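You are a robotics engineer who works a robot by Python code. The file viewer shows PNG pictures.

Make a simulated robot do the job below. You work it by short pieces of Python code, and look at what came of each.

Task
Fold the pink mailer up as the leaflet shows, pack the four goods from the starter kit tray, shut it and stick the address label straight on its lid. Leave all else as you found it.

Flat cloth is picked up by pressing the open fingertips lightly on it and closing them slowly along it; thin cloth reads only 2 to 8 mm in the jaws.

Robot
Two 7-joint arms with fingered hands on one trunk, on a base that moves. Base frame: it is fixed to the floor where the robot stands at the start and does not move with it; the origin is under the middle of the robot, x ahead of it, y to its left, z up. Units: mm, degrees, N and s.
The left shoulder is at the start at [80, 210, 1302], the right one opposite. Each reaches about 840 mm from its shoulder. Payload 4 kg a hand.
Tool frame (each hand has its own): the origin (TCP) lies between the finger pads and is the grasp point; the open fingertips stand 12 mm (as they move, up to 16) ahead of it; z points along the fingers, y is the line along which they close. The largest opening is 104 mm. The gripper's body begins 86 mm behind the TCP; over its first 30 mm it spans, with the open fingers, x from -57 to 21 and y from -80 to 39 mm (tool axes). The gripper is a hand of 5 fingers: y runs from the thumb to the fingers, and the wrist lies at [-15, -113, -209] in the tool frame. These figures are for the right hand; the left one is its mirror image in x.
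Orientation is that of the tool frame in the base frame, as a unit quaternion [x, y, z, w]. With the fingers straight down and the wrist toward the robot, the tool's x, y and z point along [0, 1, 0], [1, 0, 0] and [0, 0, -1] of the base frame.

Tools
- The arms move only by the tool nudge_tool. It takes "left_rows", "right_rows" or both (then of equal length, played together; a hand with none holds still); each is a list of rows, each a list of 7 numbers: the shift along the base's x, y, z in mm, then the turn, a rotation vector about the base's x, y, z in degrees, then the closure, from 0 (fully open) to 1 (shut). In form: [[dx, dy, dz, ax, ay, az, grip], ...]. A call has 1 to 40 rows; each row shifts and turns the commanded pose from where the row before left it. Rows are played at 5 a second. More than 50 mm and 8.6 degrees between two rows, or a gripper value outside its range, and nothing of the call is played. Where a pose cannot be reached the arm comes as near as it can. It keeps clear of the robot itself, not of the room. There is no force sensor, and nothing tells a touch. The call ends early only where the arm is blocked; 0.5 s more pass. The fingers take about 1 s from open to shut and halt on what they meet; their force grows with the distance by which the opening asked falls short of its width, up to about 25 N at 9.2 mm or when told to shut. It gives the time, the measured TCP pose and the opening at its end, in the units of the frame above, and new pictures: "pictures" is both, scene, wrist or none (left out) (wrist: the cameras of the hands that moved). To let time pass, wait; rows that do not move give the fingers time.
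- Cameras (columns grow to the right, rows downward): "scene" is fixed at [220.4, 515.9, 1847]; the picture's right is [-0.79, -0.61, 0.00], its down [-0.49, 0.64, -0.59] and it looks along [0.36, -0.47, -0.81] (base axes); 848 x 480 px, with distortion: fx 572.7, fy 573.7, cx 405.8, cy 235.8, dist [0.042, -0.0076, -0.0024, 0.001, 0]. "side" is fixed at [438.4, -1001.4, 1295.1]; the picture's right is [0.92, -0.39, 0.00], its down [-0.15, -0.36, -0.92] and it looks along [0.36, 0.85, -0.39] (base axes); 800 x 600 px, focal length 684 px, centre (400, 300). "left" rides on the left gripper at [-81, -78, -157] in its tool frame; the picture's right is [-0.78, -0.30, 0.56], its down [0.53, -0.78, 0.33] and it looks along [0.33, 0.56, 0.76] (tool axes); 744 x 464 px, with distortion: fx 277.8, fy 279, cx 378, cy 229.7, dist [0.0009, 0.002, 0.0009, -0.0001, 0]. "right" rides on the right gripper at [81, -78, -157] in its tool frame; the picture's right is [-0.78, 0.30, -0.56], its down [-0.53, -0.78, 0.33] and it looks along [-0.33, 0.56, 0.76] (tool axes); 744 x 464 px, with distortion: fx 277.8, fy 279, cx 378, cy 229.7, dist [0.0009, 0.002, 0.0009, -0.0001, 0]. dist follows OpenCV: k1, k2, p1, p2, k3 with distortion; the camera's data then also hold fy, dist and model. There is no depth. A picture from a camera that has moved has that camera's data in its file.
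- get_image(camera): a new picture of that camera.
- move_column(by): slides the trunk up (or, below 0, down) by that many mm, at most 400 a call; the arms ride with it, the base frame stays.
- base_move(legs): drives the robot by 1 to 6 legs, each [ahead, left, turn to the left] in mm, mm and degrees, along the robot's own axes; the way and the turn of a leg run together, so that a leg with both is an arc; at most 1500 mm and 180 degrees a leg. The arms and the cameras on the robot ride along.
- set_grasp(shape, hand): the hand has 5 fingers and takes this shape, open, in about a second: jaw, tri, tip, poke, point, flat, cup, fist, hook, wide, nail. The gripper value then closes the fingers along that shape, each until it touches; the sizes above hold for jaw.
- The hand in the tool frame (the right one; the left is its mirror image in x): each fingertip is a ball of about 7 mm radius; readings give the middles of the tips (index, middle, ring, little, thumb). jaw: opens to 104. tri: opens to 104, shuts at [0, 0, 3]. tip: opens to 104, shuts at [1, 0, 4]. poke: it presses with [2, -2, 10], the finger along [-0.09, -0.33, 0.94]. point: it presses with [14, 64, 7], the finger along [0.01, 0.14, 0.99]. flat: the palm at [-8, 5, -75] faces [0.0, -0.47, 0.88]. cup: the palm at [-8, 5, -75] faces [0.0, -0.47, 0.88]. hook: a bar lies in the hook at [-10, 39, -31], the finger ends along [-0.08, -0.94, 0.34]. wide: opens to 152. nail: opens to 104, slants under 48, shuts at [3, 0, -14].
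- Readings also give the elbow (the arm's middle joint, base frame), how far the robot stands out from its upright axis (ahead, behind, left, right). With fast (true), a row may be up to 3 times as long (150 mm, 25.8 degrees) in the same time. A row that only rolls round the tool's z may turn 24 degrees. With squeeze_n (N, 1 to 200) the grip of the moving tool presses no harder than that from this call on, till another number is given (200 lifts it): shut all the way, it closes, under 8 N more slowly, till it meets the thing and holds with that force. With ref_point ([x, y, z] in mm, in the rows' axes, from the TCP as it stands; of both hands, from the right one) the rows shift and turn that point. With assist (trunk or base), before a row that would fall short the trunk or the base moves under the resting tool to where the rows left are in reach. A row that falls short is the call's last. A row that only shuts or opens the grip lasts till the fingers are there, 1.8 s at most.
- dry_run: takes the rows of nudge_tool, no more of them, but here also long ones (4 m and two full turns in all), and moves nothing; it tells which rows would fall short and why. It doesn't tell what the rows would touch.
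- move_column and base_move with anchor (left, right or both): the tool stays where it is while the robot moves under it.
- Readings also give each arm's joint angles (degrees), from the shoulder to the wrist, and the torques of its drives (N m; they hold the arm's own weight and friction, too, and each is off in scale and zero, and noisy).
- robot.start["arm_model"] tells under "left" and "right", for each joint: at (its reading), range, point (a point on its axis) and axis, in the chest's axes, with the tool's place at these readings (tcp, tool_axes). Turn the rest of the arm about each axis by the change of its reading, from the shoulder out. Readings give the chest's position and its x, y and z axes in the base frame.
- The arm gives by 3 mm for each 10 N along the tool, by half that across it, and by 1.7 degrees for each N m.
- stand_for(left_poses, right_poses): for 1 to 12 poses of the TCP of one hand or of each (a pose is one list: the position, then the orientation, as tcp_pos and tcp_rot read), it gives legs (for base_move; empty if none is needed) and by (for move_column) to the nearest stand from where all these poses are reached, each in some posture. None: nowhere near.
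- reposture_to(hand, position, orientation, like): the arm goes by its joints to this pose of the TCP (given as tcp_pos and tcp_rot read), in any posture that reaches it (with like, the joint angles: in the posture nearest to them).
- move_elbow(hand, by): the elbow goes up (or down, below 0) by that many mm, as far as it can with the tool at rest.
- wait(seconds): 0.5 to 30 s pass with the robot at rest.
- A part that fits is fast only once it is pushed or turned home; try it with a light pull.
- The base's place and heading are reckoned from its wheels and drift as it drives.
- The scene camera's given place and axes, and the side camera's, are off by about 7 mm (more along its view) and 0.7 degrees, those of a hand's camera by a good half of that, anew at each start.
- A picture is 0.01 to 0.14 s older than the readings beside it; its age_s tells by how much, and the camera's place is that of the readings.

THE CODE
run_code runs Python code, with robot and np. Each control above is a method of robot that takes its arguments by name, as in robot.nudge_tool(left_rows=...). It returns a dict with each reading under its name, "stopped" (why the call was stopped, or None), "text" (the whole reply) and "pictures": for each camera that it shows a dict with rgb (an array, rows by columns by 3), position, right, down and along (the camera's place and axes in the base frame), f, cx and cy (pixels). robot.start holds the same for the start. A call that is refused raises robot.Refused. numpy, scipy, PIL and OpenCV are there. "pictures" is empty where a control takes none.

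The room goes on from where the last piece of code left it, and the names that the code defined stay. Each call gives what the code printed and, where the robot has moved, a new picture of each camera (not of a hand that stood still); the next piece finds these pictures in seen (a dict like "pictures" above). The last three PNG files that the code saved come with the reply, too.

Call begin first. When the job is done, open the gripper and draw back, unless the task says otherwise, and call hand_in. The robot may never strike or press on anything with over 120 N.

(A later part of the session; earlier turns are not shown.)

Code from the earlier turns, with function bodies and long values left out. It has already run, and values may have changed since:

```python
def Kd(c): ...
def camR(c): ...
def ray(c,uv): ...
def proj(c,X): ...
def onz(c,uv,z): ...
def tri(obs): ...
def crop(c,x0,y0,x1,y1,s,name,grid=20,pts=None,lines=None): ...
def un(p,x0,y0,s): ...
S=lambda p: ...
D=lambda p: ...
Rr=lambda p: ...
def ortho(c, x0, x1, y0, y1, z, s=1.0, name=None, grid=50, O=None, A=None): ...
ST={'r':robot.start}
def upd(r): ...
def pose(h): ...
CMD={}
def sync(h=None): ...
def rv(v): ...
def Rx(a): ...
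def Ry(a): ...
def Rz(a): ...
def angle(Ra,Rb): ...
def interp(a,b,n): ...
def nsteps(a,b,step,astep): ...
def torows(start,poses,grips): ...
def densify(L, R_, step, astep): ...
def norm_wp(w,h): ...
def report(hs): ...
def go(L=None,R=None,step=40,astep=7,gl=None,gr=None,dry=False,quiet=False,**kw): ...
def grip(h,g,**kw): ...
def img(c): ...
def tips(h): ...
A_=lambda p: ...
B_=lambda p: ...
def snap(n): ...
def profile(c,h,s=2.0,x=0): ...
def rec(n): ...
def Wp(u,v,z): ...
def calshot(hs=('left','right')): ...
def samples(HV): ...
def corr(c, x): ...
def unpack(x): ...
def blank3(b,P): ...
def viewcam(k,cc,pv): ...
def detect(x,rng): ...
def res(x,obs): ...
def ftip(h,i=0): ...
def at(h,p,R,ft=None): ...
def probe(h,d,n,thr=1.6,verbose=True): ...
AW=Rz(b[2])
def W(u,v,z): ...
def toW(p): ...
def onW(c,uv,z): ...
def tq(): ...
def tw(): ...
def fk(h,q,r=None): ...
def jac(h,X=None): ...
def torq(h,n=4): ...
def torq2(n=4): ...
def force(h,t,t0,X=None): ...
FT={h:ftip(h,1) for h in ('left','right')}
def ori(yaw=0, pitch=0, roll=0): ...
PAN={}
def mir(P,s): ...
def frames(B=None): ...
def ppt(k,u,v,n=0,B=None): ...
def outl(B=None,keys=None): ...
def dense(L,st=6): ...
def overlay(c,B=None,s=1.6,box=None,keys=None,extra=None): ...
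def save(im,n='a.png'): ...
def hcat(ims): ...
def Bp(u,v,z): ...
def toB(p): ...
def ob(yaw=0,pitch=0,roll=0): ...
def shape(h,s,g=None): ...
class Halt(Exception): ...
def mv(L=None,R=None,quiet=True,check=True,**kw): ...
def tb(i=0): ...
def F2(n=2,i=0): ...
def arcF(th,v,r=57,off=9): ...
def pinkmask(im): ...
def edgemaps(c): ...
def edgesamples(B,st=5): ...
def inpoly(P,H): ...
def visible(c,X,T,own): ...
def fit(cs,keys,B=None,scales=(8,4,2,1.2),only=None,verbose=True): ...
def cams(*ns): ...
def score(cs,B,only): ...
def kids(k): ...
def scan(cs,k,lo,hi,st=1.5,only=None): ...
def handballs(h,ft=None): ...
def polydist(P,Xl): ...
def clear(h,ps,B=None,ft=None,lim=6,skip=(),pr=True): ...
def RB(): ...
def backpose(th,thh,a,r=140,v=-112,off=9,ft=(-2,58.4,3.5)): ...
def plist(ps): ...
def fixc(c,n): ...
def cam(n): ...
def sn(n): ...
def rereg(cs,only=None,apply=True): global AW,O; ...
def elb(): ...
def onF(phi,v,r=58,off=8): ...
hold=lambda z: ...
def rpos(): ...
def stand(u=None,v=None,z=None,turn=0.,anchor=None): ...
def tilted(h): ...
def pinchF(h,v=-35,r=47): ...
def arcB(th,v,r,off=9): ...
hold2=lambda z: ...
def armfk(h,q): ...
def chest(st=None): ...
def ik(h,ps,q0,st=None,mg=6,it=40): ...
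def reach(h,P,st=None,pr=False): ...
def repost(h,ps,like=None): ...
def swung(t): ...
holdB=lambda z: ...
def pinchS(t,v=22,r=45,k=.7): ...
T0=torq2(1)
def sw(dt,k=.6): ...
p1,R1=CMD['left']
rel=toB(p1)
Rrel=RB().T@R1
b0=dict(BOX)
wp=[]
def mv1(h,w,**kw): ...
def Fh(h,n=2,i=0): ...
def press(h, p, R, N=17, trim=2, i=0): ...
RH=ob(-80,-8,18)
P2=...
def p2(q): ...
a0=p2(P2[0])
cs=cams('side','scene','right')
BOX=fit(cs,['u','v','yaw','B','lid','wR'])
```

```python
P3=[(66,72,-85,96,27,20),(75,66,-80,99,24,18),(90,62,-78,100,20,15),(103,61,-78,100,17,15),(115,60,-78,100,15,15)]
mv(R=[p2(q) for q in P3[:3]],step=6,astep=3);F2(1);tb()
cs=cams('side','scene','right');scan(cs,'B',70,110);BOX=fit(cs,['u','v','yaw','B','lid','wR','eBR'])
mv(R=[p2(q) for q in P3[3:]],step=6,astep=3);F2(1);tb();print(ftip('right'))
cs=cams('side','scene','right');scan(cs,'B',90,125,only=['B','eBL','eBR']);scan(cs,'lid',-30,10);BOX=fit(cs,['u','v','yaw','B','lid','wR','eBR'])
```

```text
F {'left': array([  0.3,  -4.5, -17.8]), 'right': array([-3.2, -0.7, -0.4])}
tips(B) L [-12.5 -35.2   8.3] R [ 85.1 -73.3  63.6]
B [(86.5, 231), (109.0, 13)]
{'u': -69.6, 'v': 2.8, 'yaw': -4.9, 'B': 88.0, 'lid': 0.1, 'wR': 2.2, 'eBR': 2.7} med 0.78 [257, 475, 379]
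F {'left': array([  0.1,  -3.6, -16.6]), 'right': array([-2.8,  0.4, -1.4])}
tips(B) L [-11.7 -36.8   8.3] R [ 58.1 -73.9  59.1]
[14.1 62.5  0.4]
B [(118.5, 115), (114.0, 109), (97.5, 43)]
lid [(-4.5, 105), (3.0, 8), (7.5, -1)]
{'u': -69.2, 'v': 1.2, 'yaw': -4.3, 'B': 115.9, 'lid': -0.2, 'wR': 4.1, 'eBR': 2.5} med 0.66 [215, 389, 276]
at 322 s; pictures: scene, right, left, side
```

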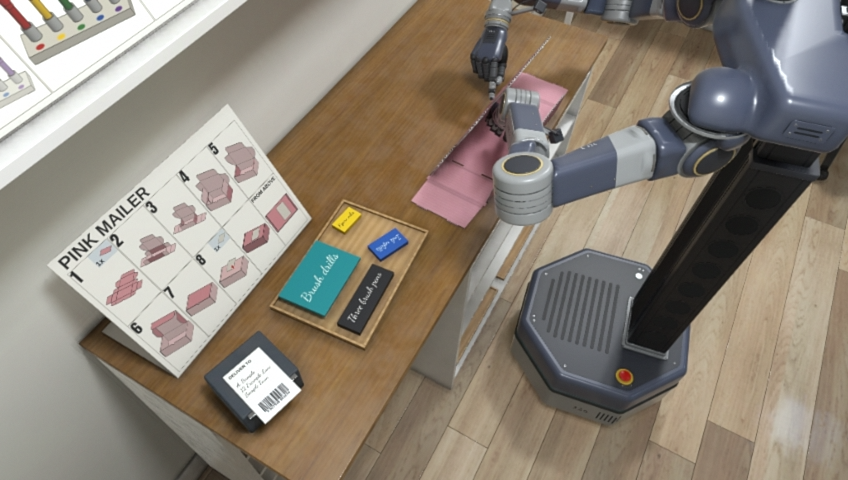

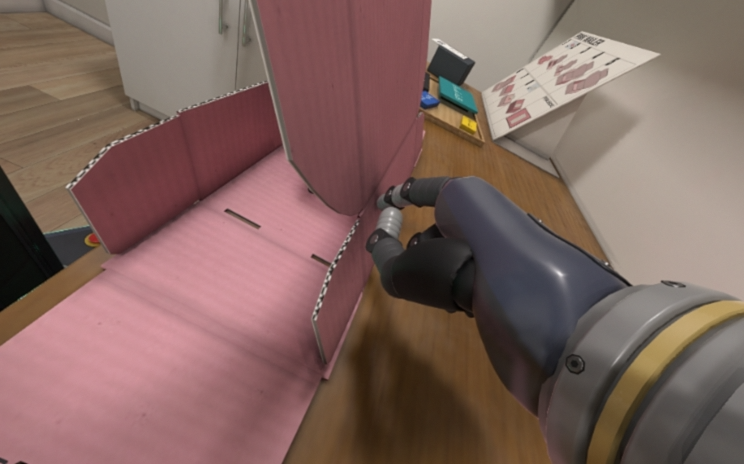

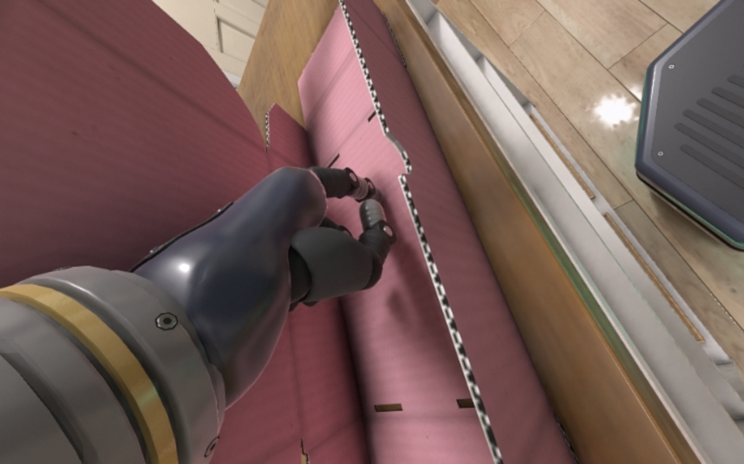

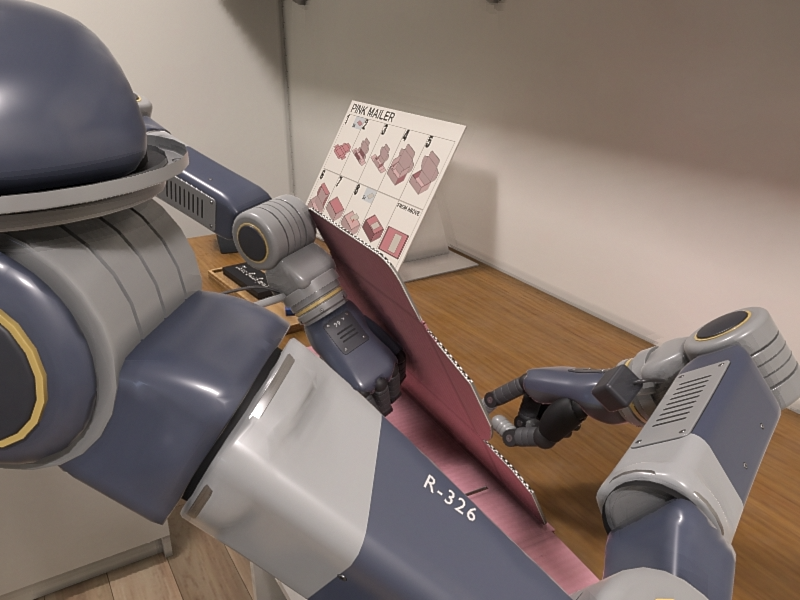

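```python
mv(R=[p2(q) for q in [(125,59,-78,100,13,17),(134,58,-78,100,11,19)]],step=5,astep=3);F2(1);tb()
cs=cams('side','right','scene');BOX['lid']=-15;scan(cs,'B',115,145,only=['B','eBL','eBR']);scan(cs,'lid',-50,10);BOX=fit(cs,['B','lid'])
save(overlay(cs[1],s=1.3))
mv(R=[p2(q) for q in [(115,60,-78,100,15,15),(90,62,-78,100,20,15),(75,66,-85,99,22,18)]],step=8,astep=3)
cs=cams('side','right','scene');BOX['lid']=-10;scan(cs,'B',70,110,only=['B','eBL','eBR']);scan(cs,'lid',-40,10);BOX=fit(cs,['u','v','yaw','B','lid','F'])
```

```text
F {'left': array([  1.8,  -3.2, -16.4]), 'right': array([-11.9,   1.8,  -7.2])}
tips(B) L [-13.6 -34.7   9.5] R [ 48.7 -72.3  55.3]
B [(128.5, 94), (122.5, 83), (137.5, 61)]
lid [(-24.5, 182), (-17.0, 22), (-12.5, 3)]
{'B': 125.3, 'lid': -19.6} med 0.79 [236, 275, 401]
B [(83.5, 87), (86.5, 84), (89.5, 74)]
lid [(-1.0, 151), (-16.0, -39), (-34.0, -54)]
{'u': -72.2, 'v': 0.6, 'yaw': -5.7, 'B': 84.5, 'lid': -2.5, 'F': 84.2} med 0.79 [245, 403, 470]
at 327 s; pictures: scene, right, left, side, a.png
```

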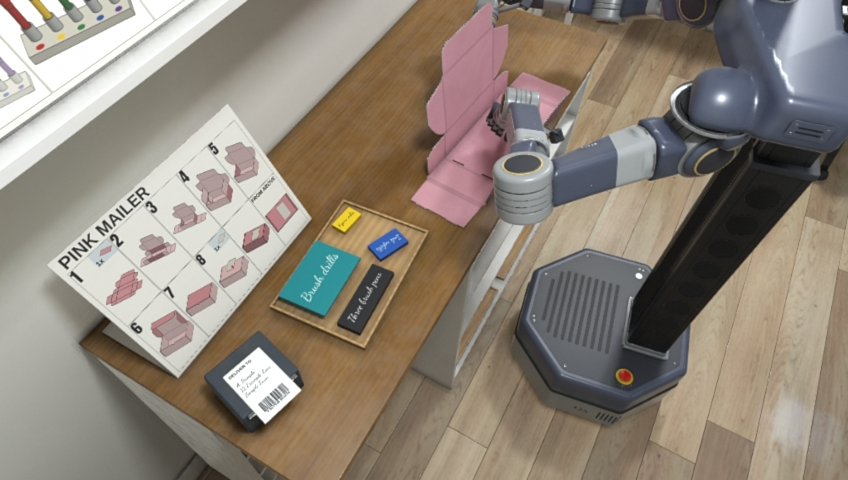

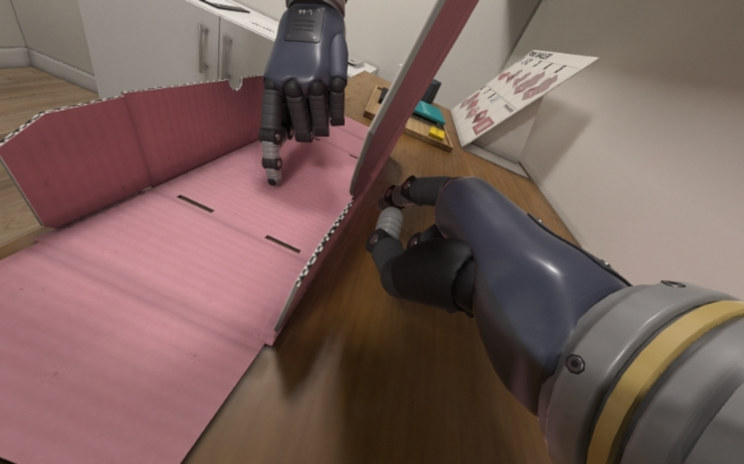

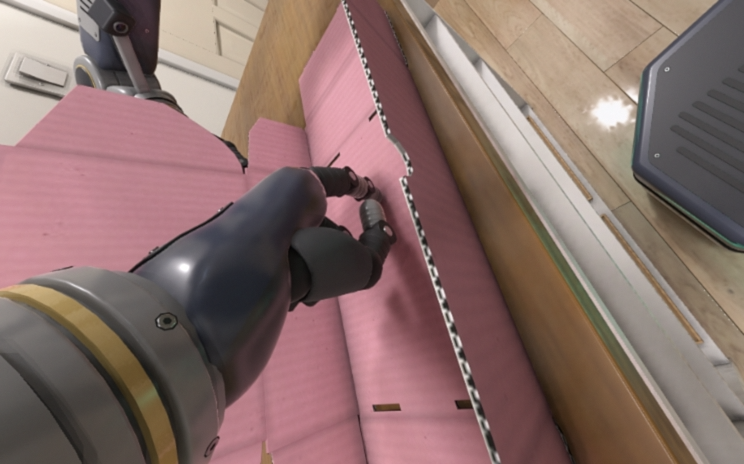

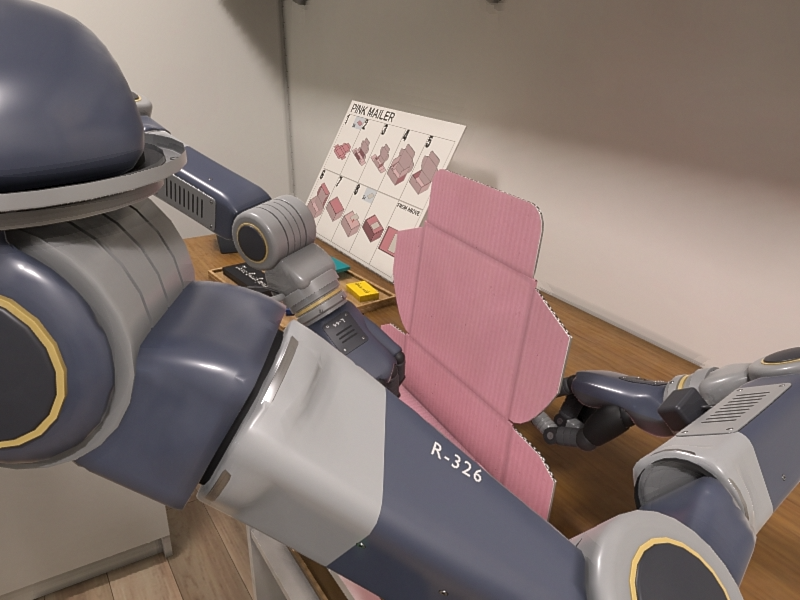

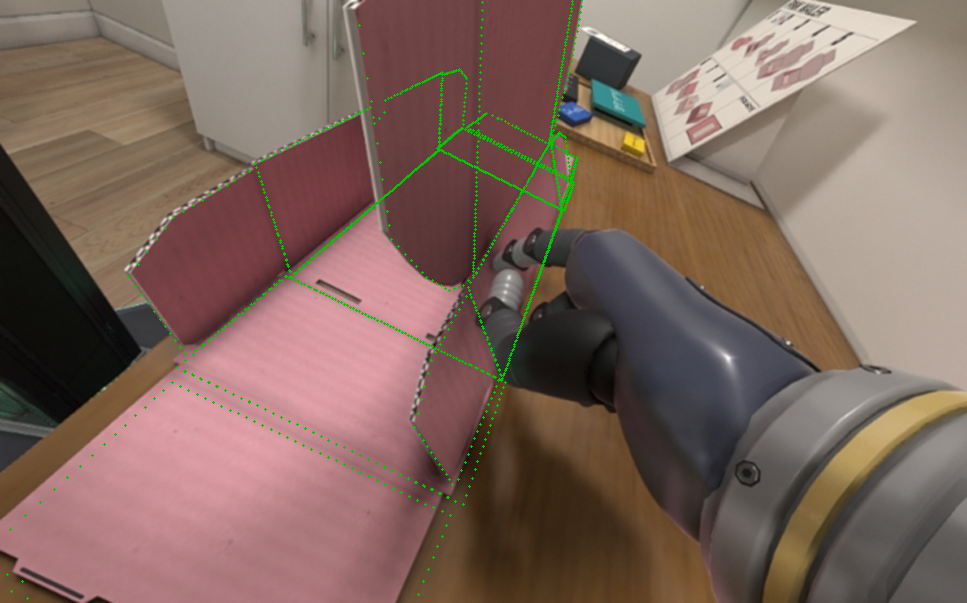

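```python
def mind(h,ps,B,keys,ft=None,skip=()):
    X,r,nm=handballs(h,ft);k_=np.array([n not in skip for n in nm]);X=(X@ps[1].T+ps[0])[k_];r=r[k_];T=frames(B)
    return min((polydist(PAN[k][3],(X-T[k][1])@T[k][0])-r).min() for k in keys)
HB={}
_hb=handballs
def handballs(h,ft=None):
    key=(h,str(ST['r'][h+'_fingertips'] if ft is None else ft))
    if key not in HB: HB[key]=_hb(h,ft)
    return HB[key]
BOX['F']=81
def liddef(ps):
    for l in range(-60,1,3):
        if mind('left',ps,{**BOX,'B':135,'lid':l},['lid','wL','tuck','B','eBL'])<0: return l-3
    return 0
print(liddef(pose('left')))
res_=[]
for u in (-45,-35,-25):
  for yaw in (-95,-80,-65,-50):
    for pit in (-15,-5,5,12):
      for ro in (5,15,25,35):
        ps=at('left',Bp(u,-30,8),ob(yaw,pit,ro))
        if mind('left',ps,BOX,['F','eFL'])>2 and mind('left',ps,BOX,['base','oL'],skip=('indexD',))>3: res_.append((liddef(ps),u,yaw,pit,ro))
print(sorted(res_,reverse=True)[:14])
```

```text
-57
[(-18, -25, -95, -15, 35), (-21, -25, -80, 12, 25), (-21, -25, -80, 5, 25), (-21, -25, -95, 5, 35), (-21, -25, -95, -5, 35), (-24, -25, -80, -5, 25), (-24, -25, -95, 12, 35), (-24, -35, -80, 12, 15), (-24, -45, -95, 5, 25), (-24, -45, -95, -5, 25), (-24, -45, -95, -15, 25), (-27, -25, -80, -15, 25), (-27, -35, -80, 5, 15), (-27, -35, -95, -5, 25)]
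at 327 s; pictures: none, as the robot has not moved
```

```python
mv(L=at('left',Bp(-14,-35,25),RH),step=5)
RH=ob(-82,8,25)
mv(L=at('left',Bp(-27,-35,25),RH),step=10)
press('left',Bp(-27,-35,8),RH,N=16)
cs=cams('side','scene','right');BOX=fit(cs,['u','v','yaw','B','F'])
mv(R=[p2(q) for q in [(90,62,-78,100,20,15),(115,60,-78,100,15,15),(125,59,-78,100,13,17),(135,58,-78,100,11,19)]],step=6,astep=3);F2(1);tb()
cs=cams('side','right','scene');BOX['lid']=-10;scan(cs,'B',115,145,only=['B','eBL','eBR']);scan(cs,'lid',-50,10);BOX=fit(cs,['u','v','yaw','B','lid'])
```

```text
press left [ -2.1   2.  -15.7] [-22.9 -35.3   7.1]
{'u': -72.4, 'v': 0.6, 'yaw': -5.7, 'B': 84.4, 'F': 83.0} med 0.76 [263, 521, 371]
F {'left': array([ -0.6,   2.8, -15.9]), 'right': array([-6.8,  1.1, -3.8])}
tips(B) L [-23.9 -34.9   8.5] R [ 43.3 -73.3  50.4]
B [(130.0, 116), (127.0, 112), (134.5, 102)]
lid [(-8.0, 177), (-24.5, 19), (7.0, 10)]
{'u': -73.9, 'v': 0.2, 'yaw': -5.5, 'B': 129.0, 'lid': -6.5} med 1.00 [235, 259, 539]
at 341 s; pictures: scene, right, left, side
```

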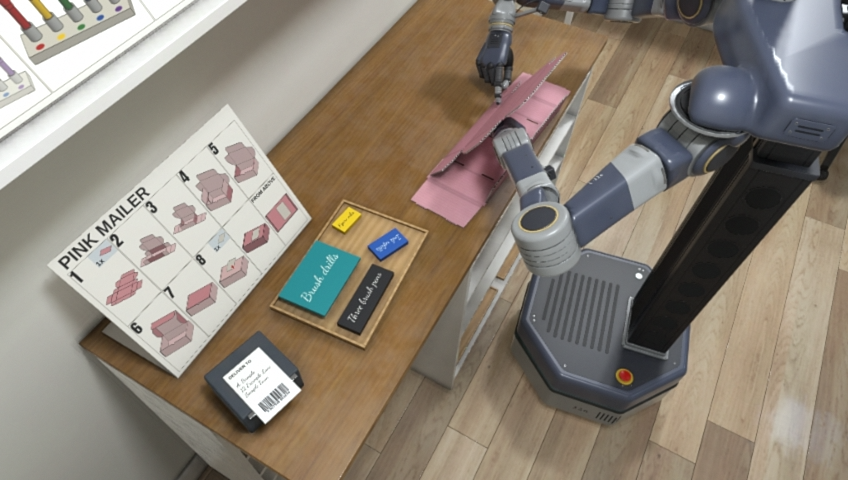

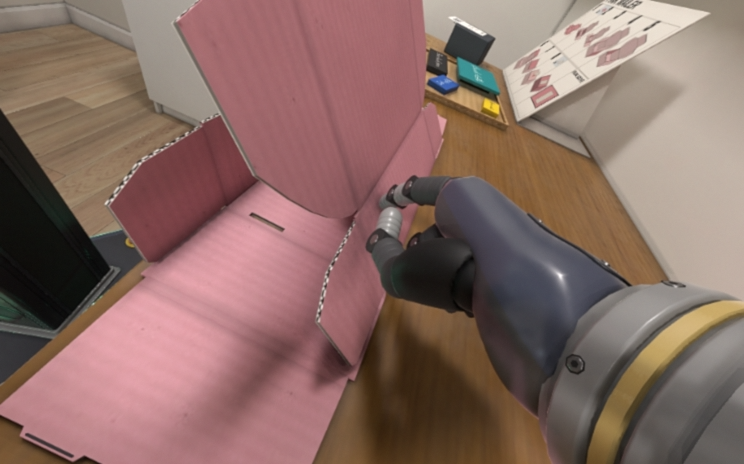

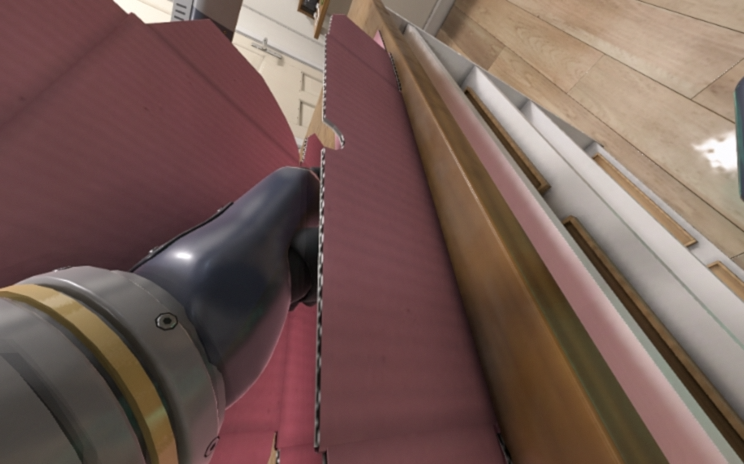

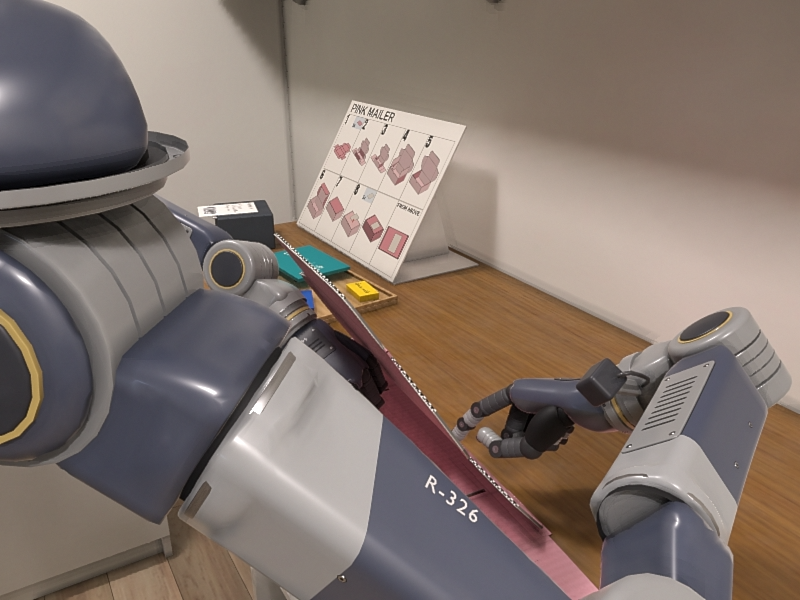

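```python
mv(R=[p2(q) for q in [(143,58,-78,100,10,20)]],step=4,astep=3);F2(1);tb()
cs=cams('side','right','scene');BOX['lid']=-15;scan(cs,'B',115,145,only=['B','eBL','eBR']);scan(cs,'lid',-50,10);BOX=fit(cs,['u','v','yaw','B','lid'])
mv(R=[p2(q) for q in [(125,59,-78,100,13,17),(90,62,-78,100,20,15),(75,66,-85,99,22,18),(75,70,-230,90,20,10)]],step=10,astep=3)
cs=cams('side','right','scene');BOX['lid']=-3;scan(cs,'B',70,110,only=['B','eBL','eBR']);scan(cs,'lid',-40,10);BOX=fit(cs,['u','v','yaw','B','lid','F'])
save(overlay(cs[1],s=1.5,box=(0,0,600,464)))
```

```text
F {'left': array([  1.6,   1.5, -15.9]), 'right': array([-11.1,   1. ,  -6.8])}
tips(B) L [-23.7 -35.5   8.4] R [ 40.9 -73.8  47.7]
B [(139.0, 93), (142.0, 90), (134.5, 89)]
lid [(-24.5, 118), (-36.5, 27), (-18.5, 23)]
{'u': -76.8, 'v': 0.2, 'yaw': -6.0, 'B': 132.6, 'lid': -15.3} med 1.06 [212, 255, 491]
B [(97.0, 132), (100.0, 100), (109.0, 59)]
lid [(3.5, 194), (-13.0, -30), (-25.0, -60)]
{'u': -73.2, 'v': -2.1, 'yaw': -6.1, 'B': 102.5, 'lid': -3.1, 'F': 80.7} med 0.86 [382, 391, 526]
at 349 s; pictures: scene, right, left, side, a.png
```

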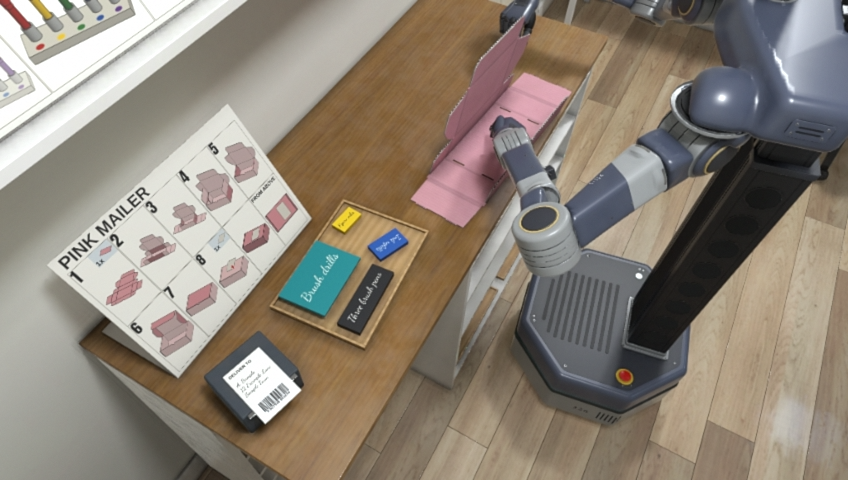

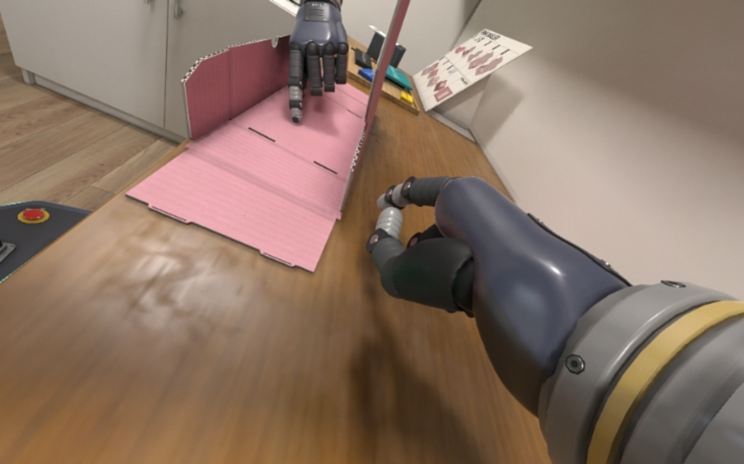

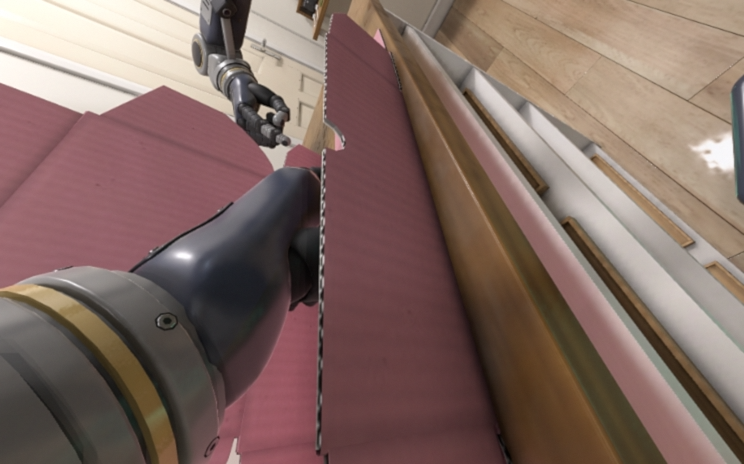

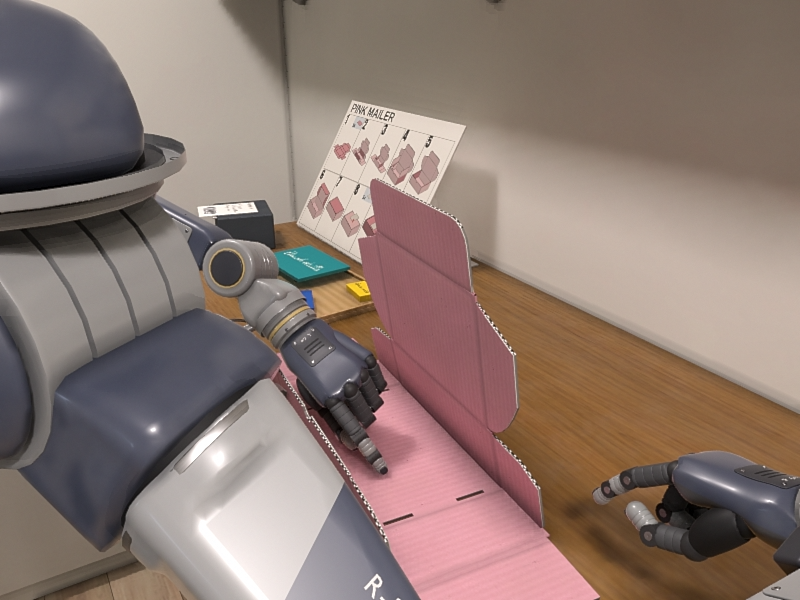

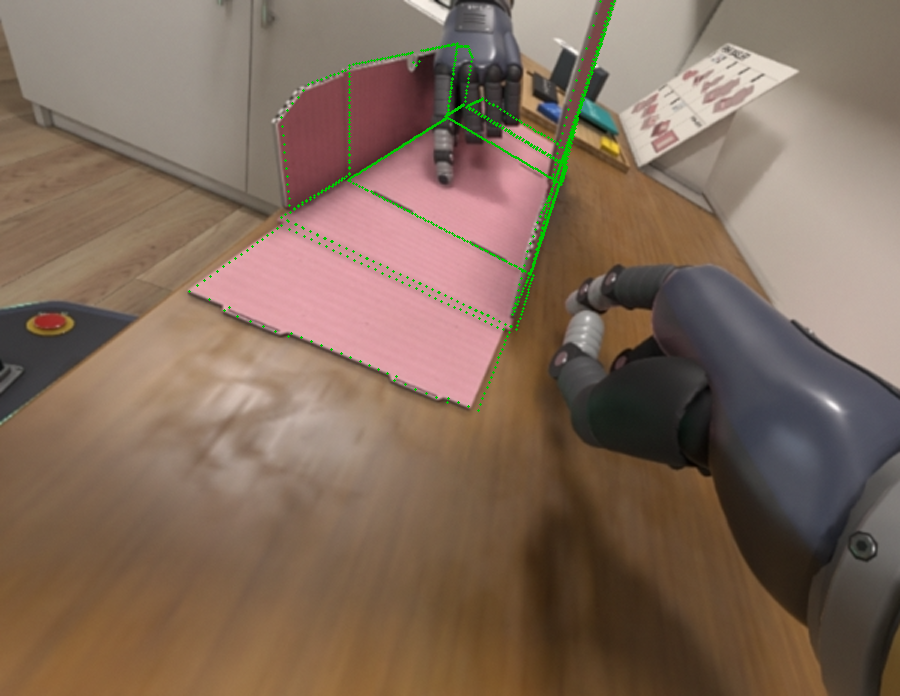

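```python
def meas(ns,keys,**kw):
    out=[]
    for n in ns:
        cs=cams(*n.split('+'));print(n,end=' ');out.append(fit(cs,keys,**kw))
    return out
Bs=meas(['side+scene','right'],['u','v','yaw','B','lid','F'])
BOX=Bs[0]
RP=ob(40,5)
def inB(th,v=-85,r=95): return at('right',arcB(th,v,r,off=-8),RP)
for t in (104,82): clear('right',inB(t),{**BOX,'B':min(t,BOX['B'])},lim=12)
mv(R=[at('right',Bp(40,-240,130),ob(70,15)),at('right',Bp(20,-130,110),RP),inB(112)],step=25)
mv(R=[inB(t) for t in (100,90,83)],step=5)
meas(['side+scene'],['u','v','yaw','B','lid'],B={**BOX,'B':84})
mv(R=[inB(t) for t in (95,112)],step=6)
Bs=meas(['side+scene'],['u','v','yaw','B','lid'],B={**BOX,'B':92})
```

```text
side+scene {'u': -71.4, 'v': -0.1, 'yaw': -6.0, 'B': 102.4, 'lid': -2.6, 'F': 76.9} med 0.60 [398, 523]
right {'u': -75.1, 'v': -5.0, 'yaw': -6.0, 'B': 99.7, 'lid': 2.0, 'F': 85.7} med 0.97 [406]
right lid/indexD:-1 wR/palm:-15 wR/littleP:-10 wR/ringP:-9 wR/middleP:0 wR/indexP:5
right lid/indexD:1 wR/littleM:5 wR/palm:12 wR/ringM:12
side+scene {'u': -72.0, 'v': 1.4, 'yaw': -5.9, 'B': 80.9, 'lid': -0.8} med 0.54 [453, 520]
side+scene {'u': -71.9, 'v': 0.7, 'yaw': -6.1, 'B': 85.8, 'lid': -0.3} med 0.54 [328, 521]
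at 357 s; pictures: scene, right, side
```

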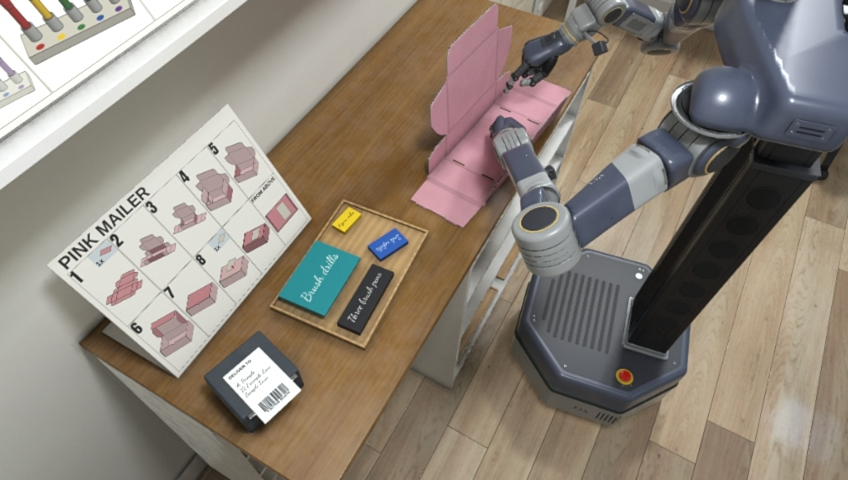

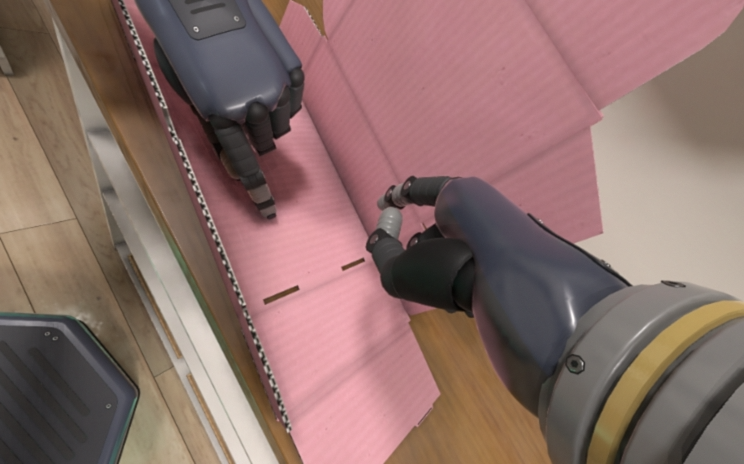

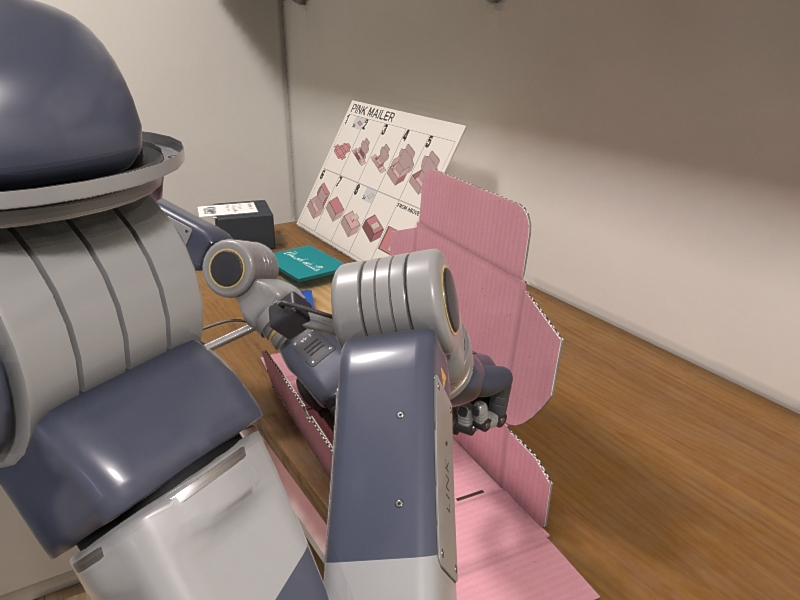

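```python
BOX=Bs[0]
mv(R=[at('right',Bp(-10,-140,110),ob(30,5)),at('right',Bp(-10,-250,130),ob(60,10))],step=15)
Bs=meas(['side+scene','right'],['u','v','yaw','B','lid','F'],B={**BOX,'B':92})
```

```text
right hand would fall short: row 5 (row 5: the arm would meet the robot's body; short by 15.0 mm and 2.0 degrees; another posture of the arm reaches the last pose; with assist the robot looks for a place from which the rows are in reach)
right fingertips at the last pose, as now bent (base frame): [[685.0, -666.0, 970.0], [671.0, -746.0, 1014.0], [683.0, -757.0, 1020.0], [693.0, -763.0, 1024.0], [665.0, -697.0, 991.0]]
Traceback (most recent call last):
  File "code59", line 3, in <module>
    mv(R=[at('right',Bp(-10,-140,110),ob(30,5)),at('right',Bp(-10,-250,130),ob(60,10))],step=15)
    ~~^^^^^^^^^^^^^^^^^^^^^^^^^^^^^^^^^^^^^^^^^^^^^^^^^^^^^^^^^^^^^^^^^^^^^^^^^^^^^^^^^^^^^^^^^^
  File "code25", line 9, in mv
    print(t[:900]);raise Halt('not in reach')
                   ^^^^^^^^^^^^^^^^^^^^^^^^^^
Halt: not in reach
at 357 s; pictures: scene, side
```

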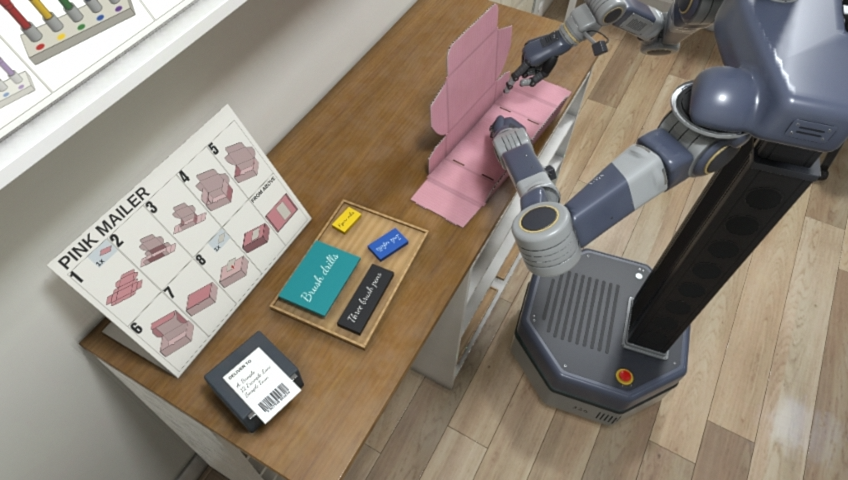

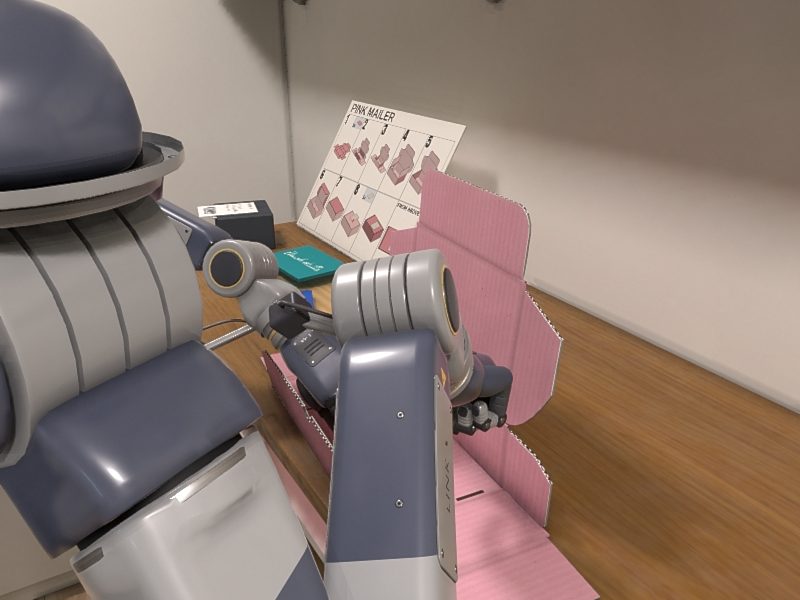

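```python
mv(R=[at('right',Bp(20,-130,110),ob(45,3)),at('right',Bp(30,-230,120),ob(70,10))],step=15);elb()
Bs=meas(['side+scene','right'],['u','v','yaw','B','lid','F'],B={**BOX,'B':92})
```

```text
elbows W [-302.5  428.5  265.1] [-387.1 -476.   145.5] q [  48.   75. -115.  105.   90.  -20.  -59.] [ 94.  52. -69. 109.  94. -87. -48.]
side+scene {'u': -72.2, 'v': 0.7, 'yaw': -5.9, 'B': 86.6, 'lid': -1.6, 'F': 77.9} med 0.51 [491, 524]
right {'u': -77.6, 'v': -1.5, 'yaw': -5.8, 'B': 86.1, 'lid': -1.3, 'F': 82.5} med 0.68 [414]
at 360 s; pictures: scene, right, left, side
```

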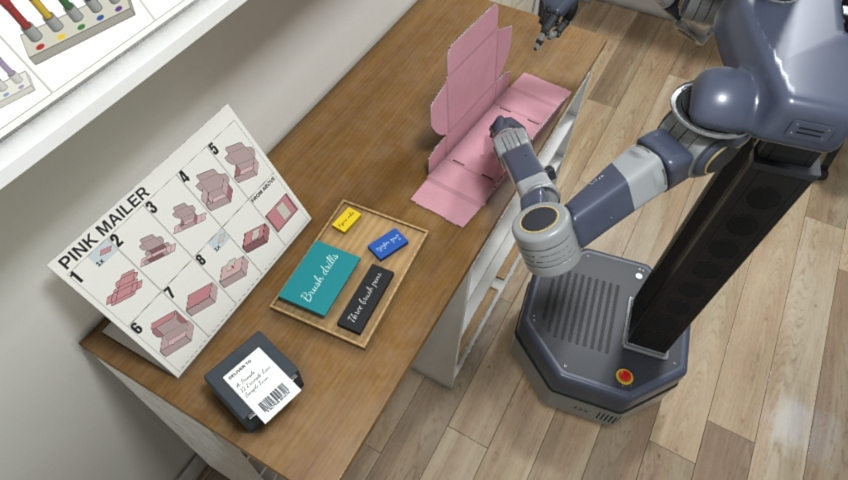

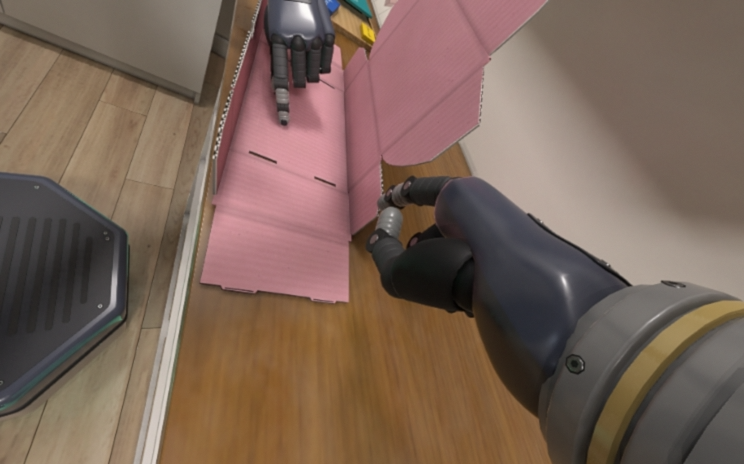

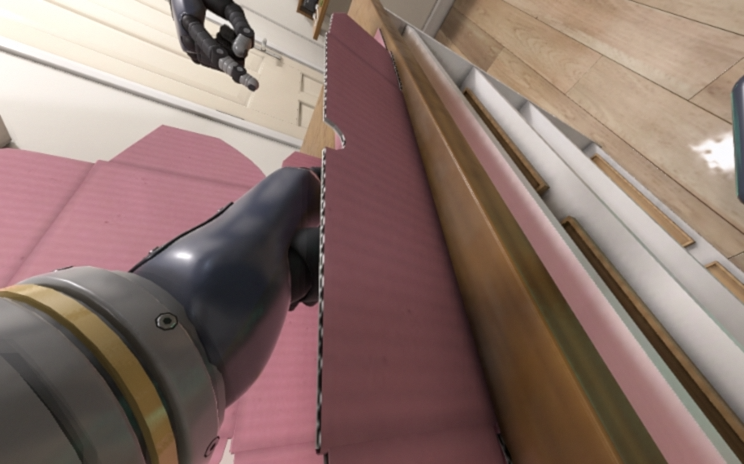

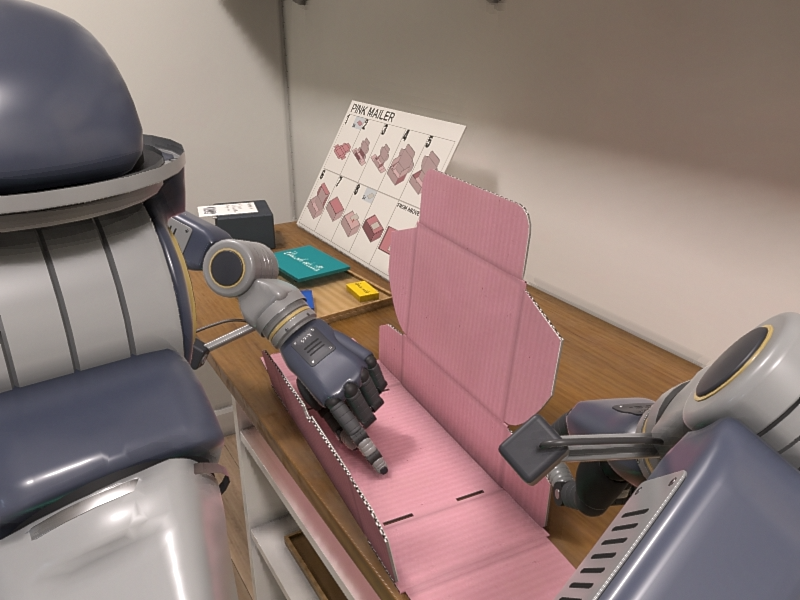

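```python
BOX=Bs[1];BOX.update(u=-75,v=-.5,F=80)
mv(R=[at('right',Bp(95,-230,80),ob(90,20,10)),p2((75,66,-190,99,22,18)),p2((75,66,-85,99,22,18))],step=20)
for tgt in (100,):
    mv(R=[p2((86,62,-80,100,20,15)),p2((tgt,61,-80,100,18,15))],step=5)
    meas(['side+scene'],['u','v','yaw','B','lid'],B={**BOX,'B':tgt-2})
    mv(R=[p2((76,64,-82,100,20,15))],step=5)
    Bs=meas(['side+scene'],['u','v','yaw','B','lid'],B={**BOX,'B':90})
```

```text
side+scene {'u': -72.5, 'v': 0.2, 'yaw': -5.8, 'B': 100.3, 'lid': -0.5} med 0.61 [283, 526]
side+scene {'u': -72.6, 'v': 0.2, 'yaw': -5.9, 'B': 99.7, 'lid': 0.6} med 0.58 [278, 527]
at 366 s; pictures: scene, right, side
```

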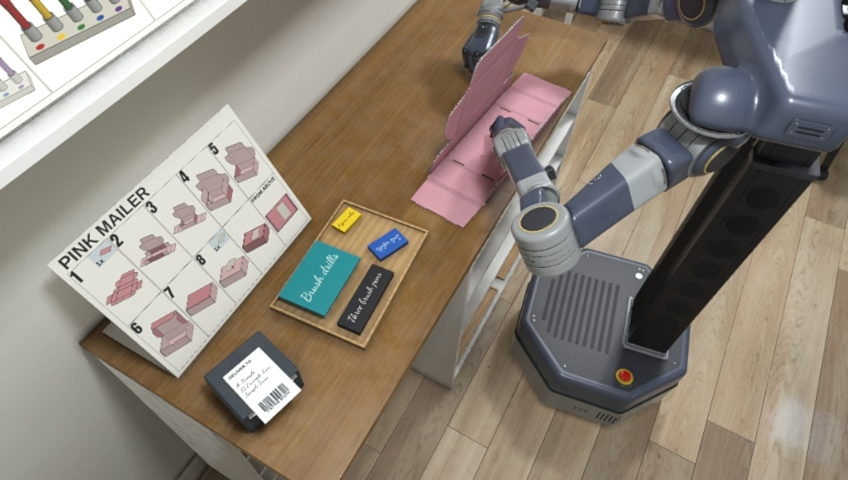

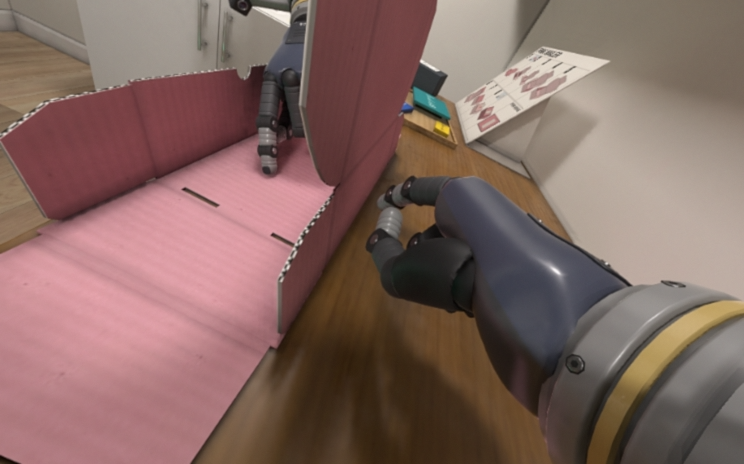

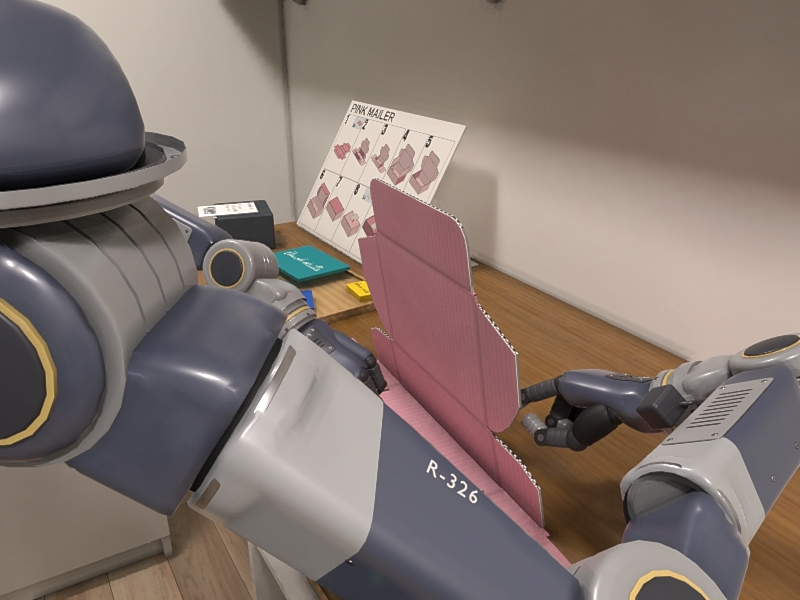

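```python
BOX.update(u=-74.5,v=-.5,yaw=-5.9,B=96,lid=0)
def earpt(k,a,r=55,z=30,off=9):
    s=1 if k[2]=='L' else -1;f=1 if k[1]=='B' else -1;t=np.radians(a)
    return Bp(f*(72.5-r*np.sin(t)+off*np.cos(t)),s*(112+r*np.cos(t)+off*np.sin(t)),z)
EB=[(-12,100,15,10),(0,100,15,10),(20,95,12,10),(45,85,10,5),(70,75,5,0),(95,68,3,0),(115,62,0,0),(130,60,0,0)]
def earB(h,q):
    s=1 if h=='right' else -1
    return at(h,earpt('eBR' if h=='right' else 'eBL',q[0]),ob(s*q[1],q[2],s*q[3]))
for q in EB: print(q[0],end=' ');clear('right',earB('right',q),{**BOX,'B':92,'eBR':max(0,q[0])},lim=8)
```

```text
-12 right clear
0 right eBR/indexD:2
20 right eBR/indexD:1
45 right eBR/indexD:1
70 right eBR/indexD:1
95 right eBR/indexD:-1
115 right eBR/indexD:-3 wR/littleP:3 wR/palm:5
130 right eBR/indexD:-4 wR/littleP:0 wR/palm:2
at 366 s; pictures: none, as the robot has not moved
```

```python
EB=[(-12,100,15,10),(0,100,15,10),(20,95,12,10),(45,85,10,5),(70,73,5,0),(95,62,3,-3),(112,55,0,-5),(124,52,0,-6)]
FT['right']=ftip('right')
mv(R=[at('right',Bp(95,-165,60),ob(100,18,12)),earB('right',EB[0])],step=12)
mv(R=[earB('right',q) for q in EB[1:]],step=6,astep=4);tb()
cs=cams('side','right','scene');BOX['B']=90;scan(cs,'eBR',100,150);BOX=fit(cs[:2],['B','eBR'])
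mv(R=[earB('right',q) for q in (EB[5],EB[4])]+[at('right',Bp(10,-200,70),ob(70,8))],step=8,astep=4)
cs=cams('side','right','scene');scan(cs,'B',80,105,only=['lid','tuck','wL','wR']);scan(cs,'eBR',60,120)
Bs=meas(['side+scene','right'],['u','v','yaw','B','eBR'])
```

```text
tips(B) L [-24.  -30.5   9.1] R [ 29.2 -69.5  39.3]
eBR [(104.5, 6), (101.5, 5), (131.5, 0)]
{'B': 93.1, 'eBR': 63.2} med 4.97 [123, 212]
B [(96.5, 0), (104.0, 0), (93.5, -3)]
eBR [(60.0, 16), (67.5, 15), (82.5, 12)]
side+scene {'u': -75.1, 'v': 14.1, 'yaw': -17.1, 'B': 102.8, 'eBR': 40.2} med 0.65 [431, 535]
right {'u': -77.3, 'v': 12.8, 'yaw': -17.3, 'B': 105.1, 'eBR': 7.5} med 0.72 [343]
at 380 s; pictures: scene, right, side
```

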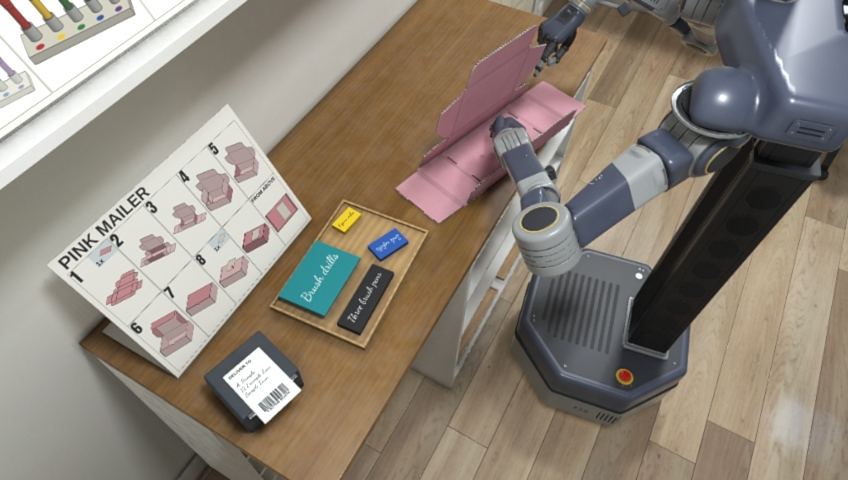

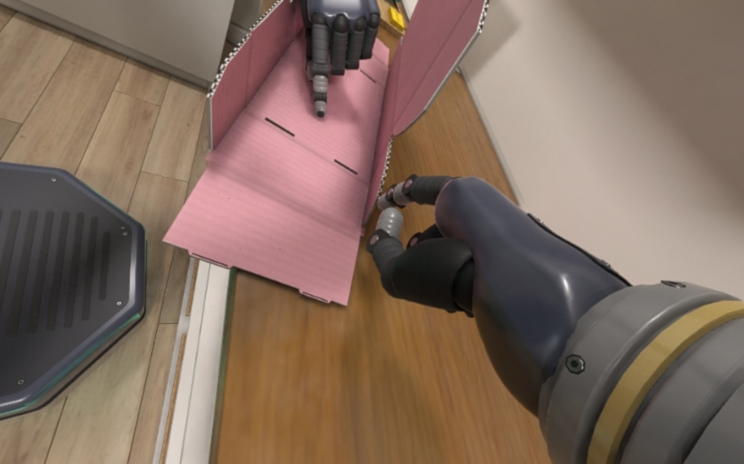

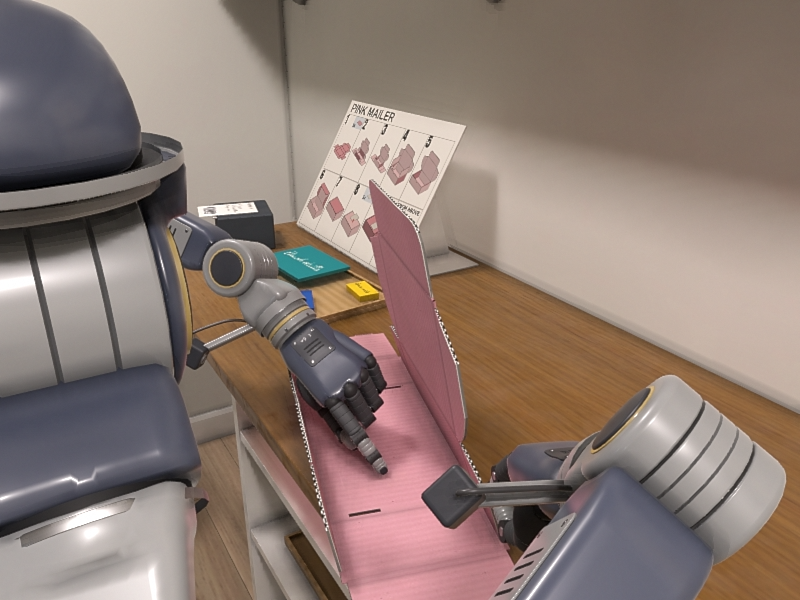

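```python
BOX=Bs[1];BOX.update(u=-76,v=13.5,B=103)
mv(R=at('right',Bp(40,-235,60),ob(70,22)),step=20)
cs=cams('right','side','scene');scan(cs,'eBR',-10,60);BOX=fit(cs,['u','v','yaw','B','lid','eBR','F','wR'])
print(toB(tips('left')[0]))
q=proj(cs[0],Bp(72,-150,20))[0].astype(int);crop(cs[0],max(0,q[0]-110),max(0,q[1]-90),q[0]+90,q[1]+90,5,'a.png',0)
```

```text
eBR [(8.0, 57), (-4.0, 28), (-7.0, 28)]
{'u': -76.6, 'v': 12.3, 'yaw': -17.4, 'B': 107.3, 'lid': -7.2, 'eBR': 5.9, 'F': 79.8, 'wR': 3.9} med 0.84 [385, 433, 527]
[-10.5 -51.7   8.4]
at 381 s; pictures: scene, right, side, a.png
```

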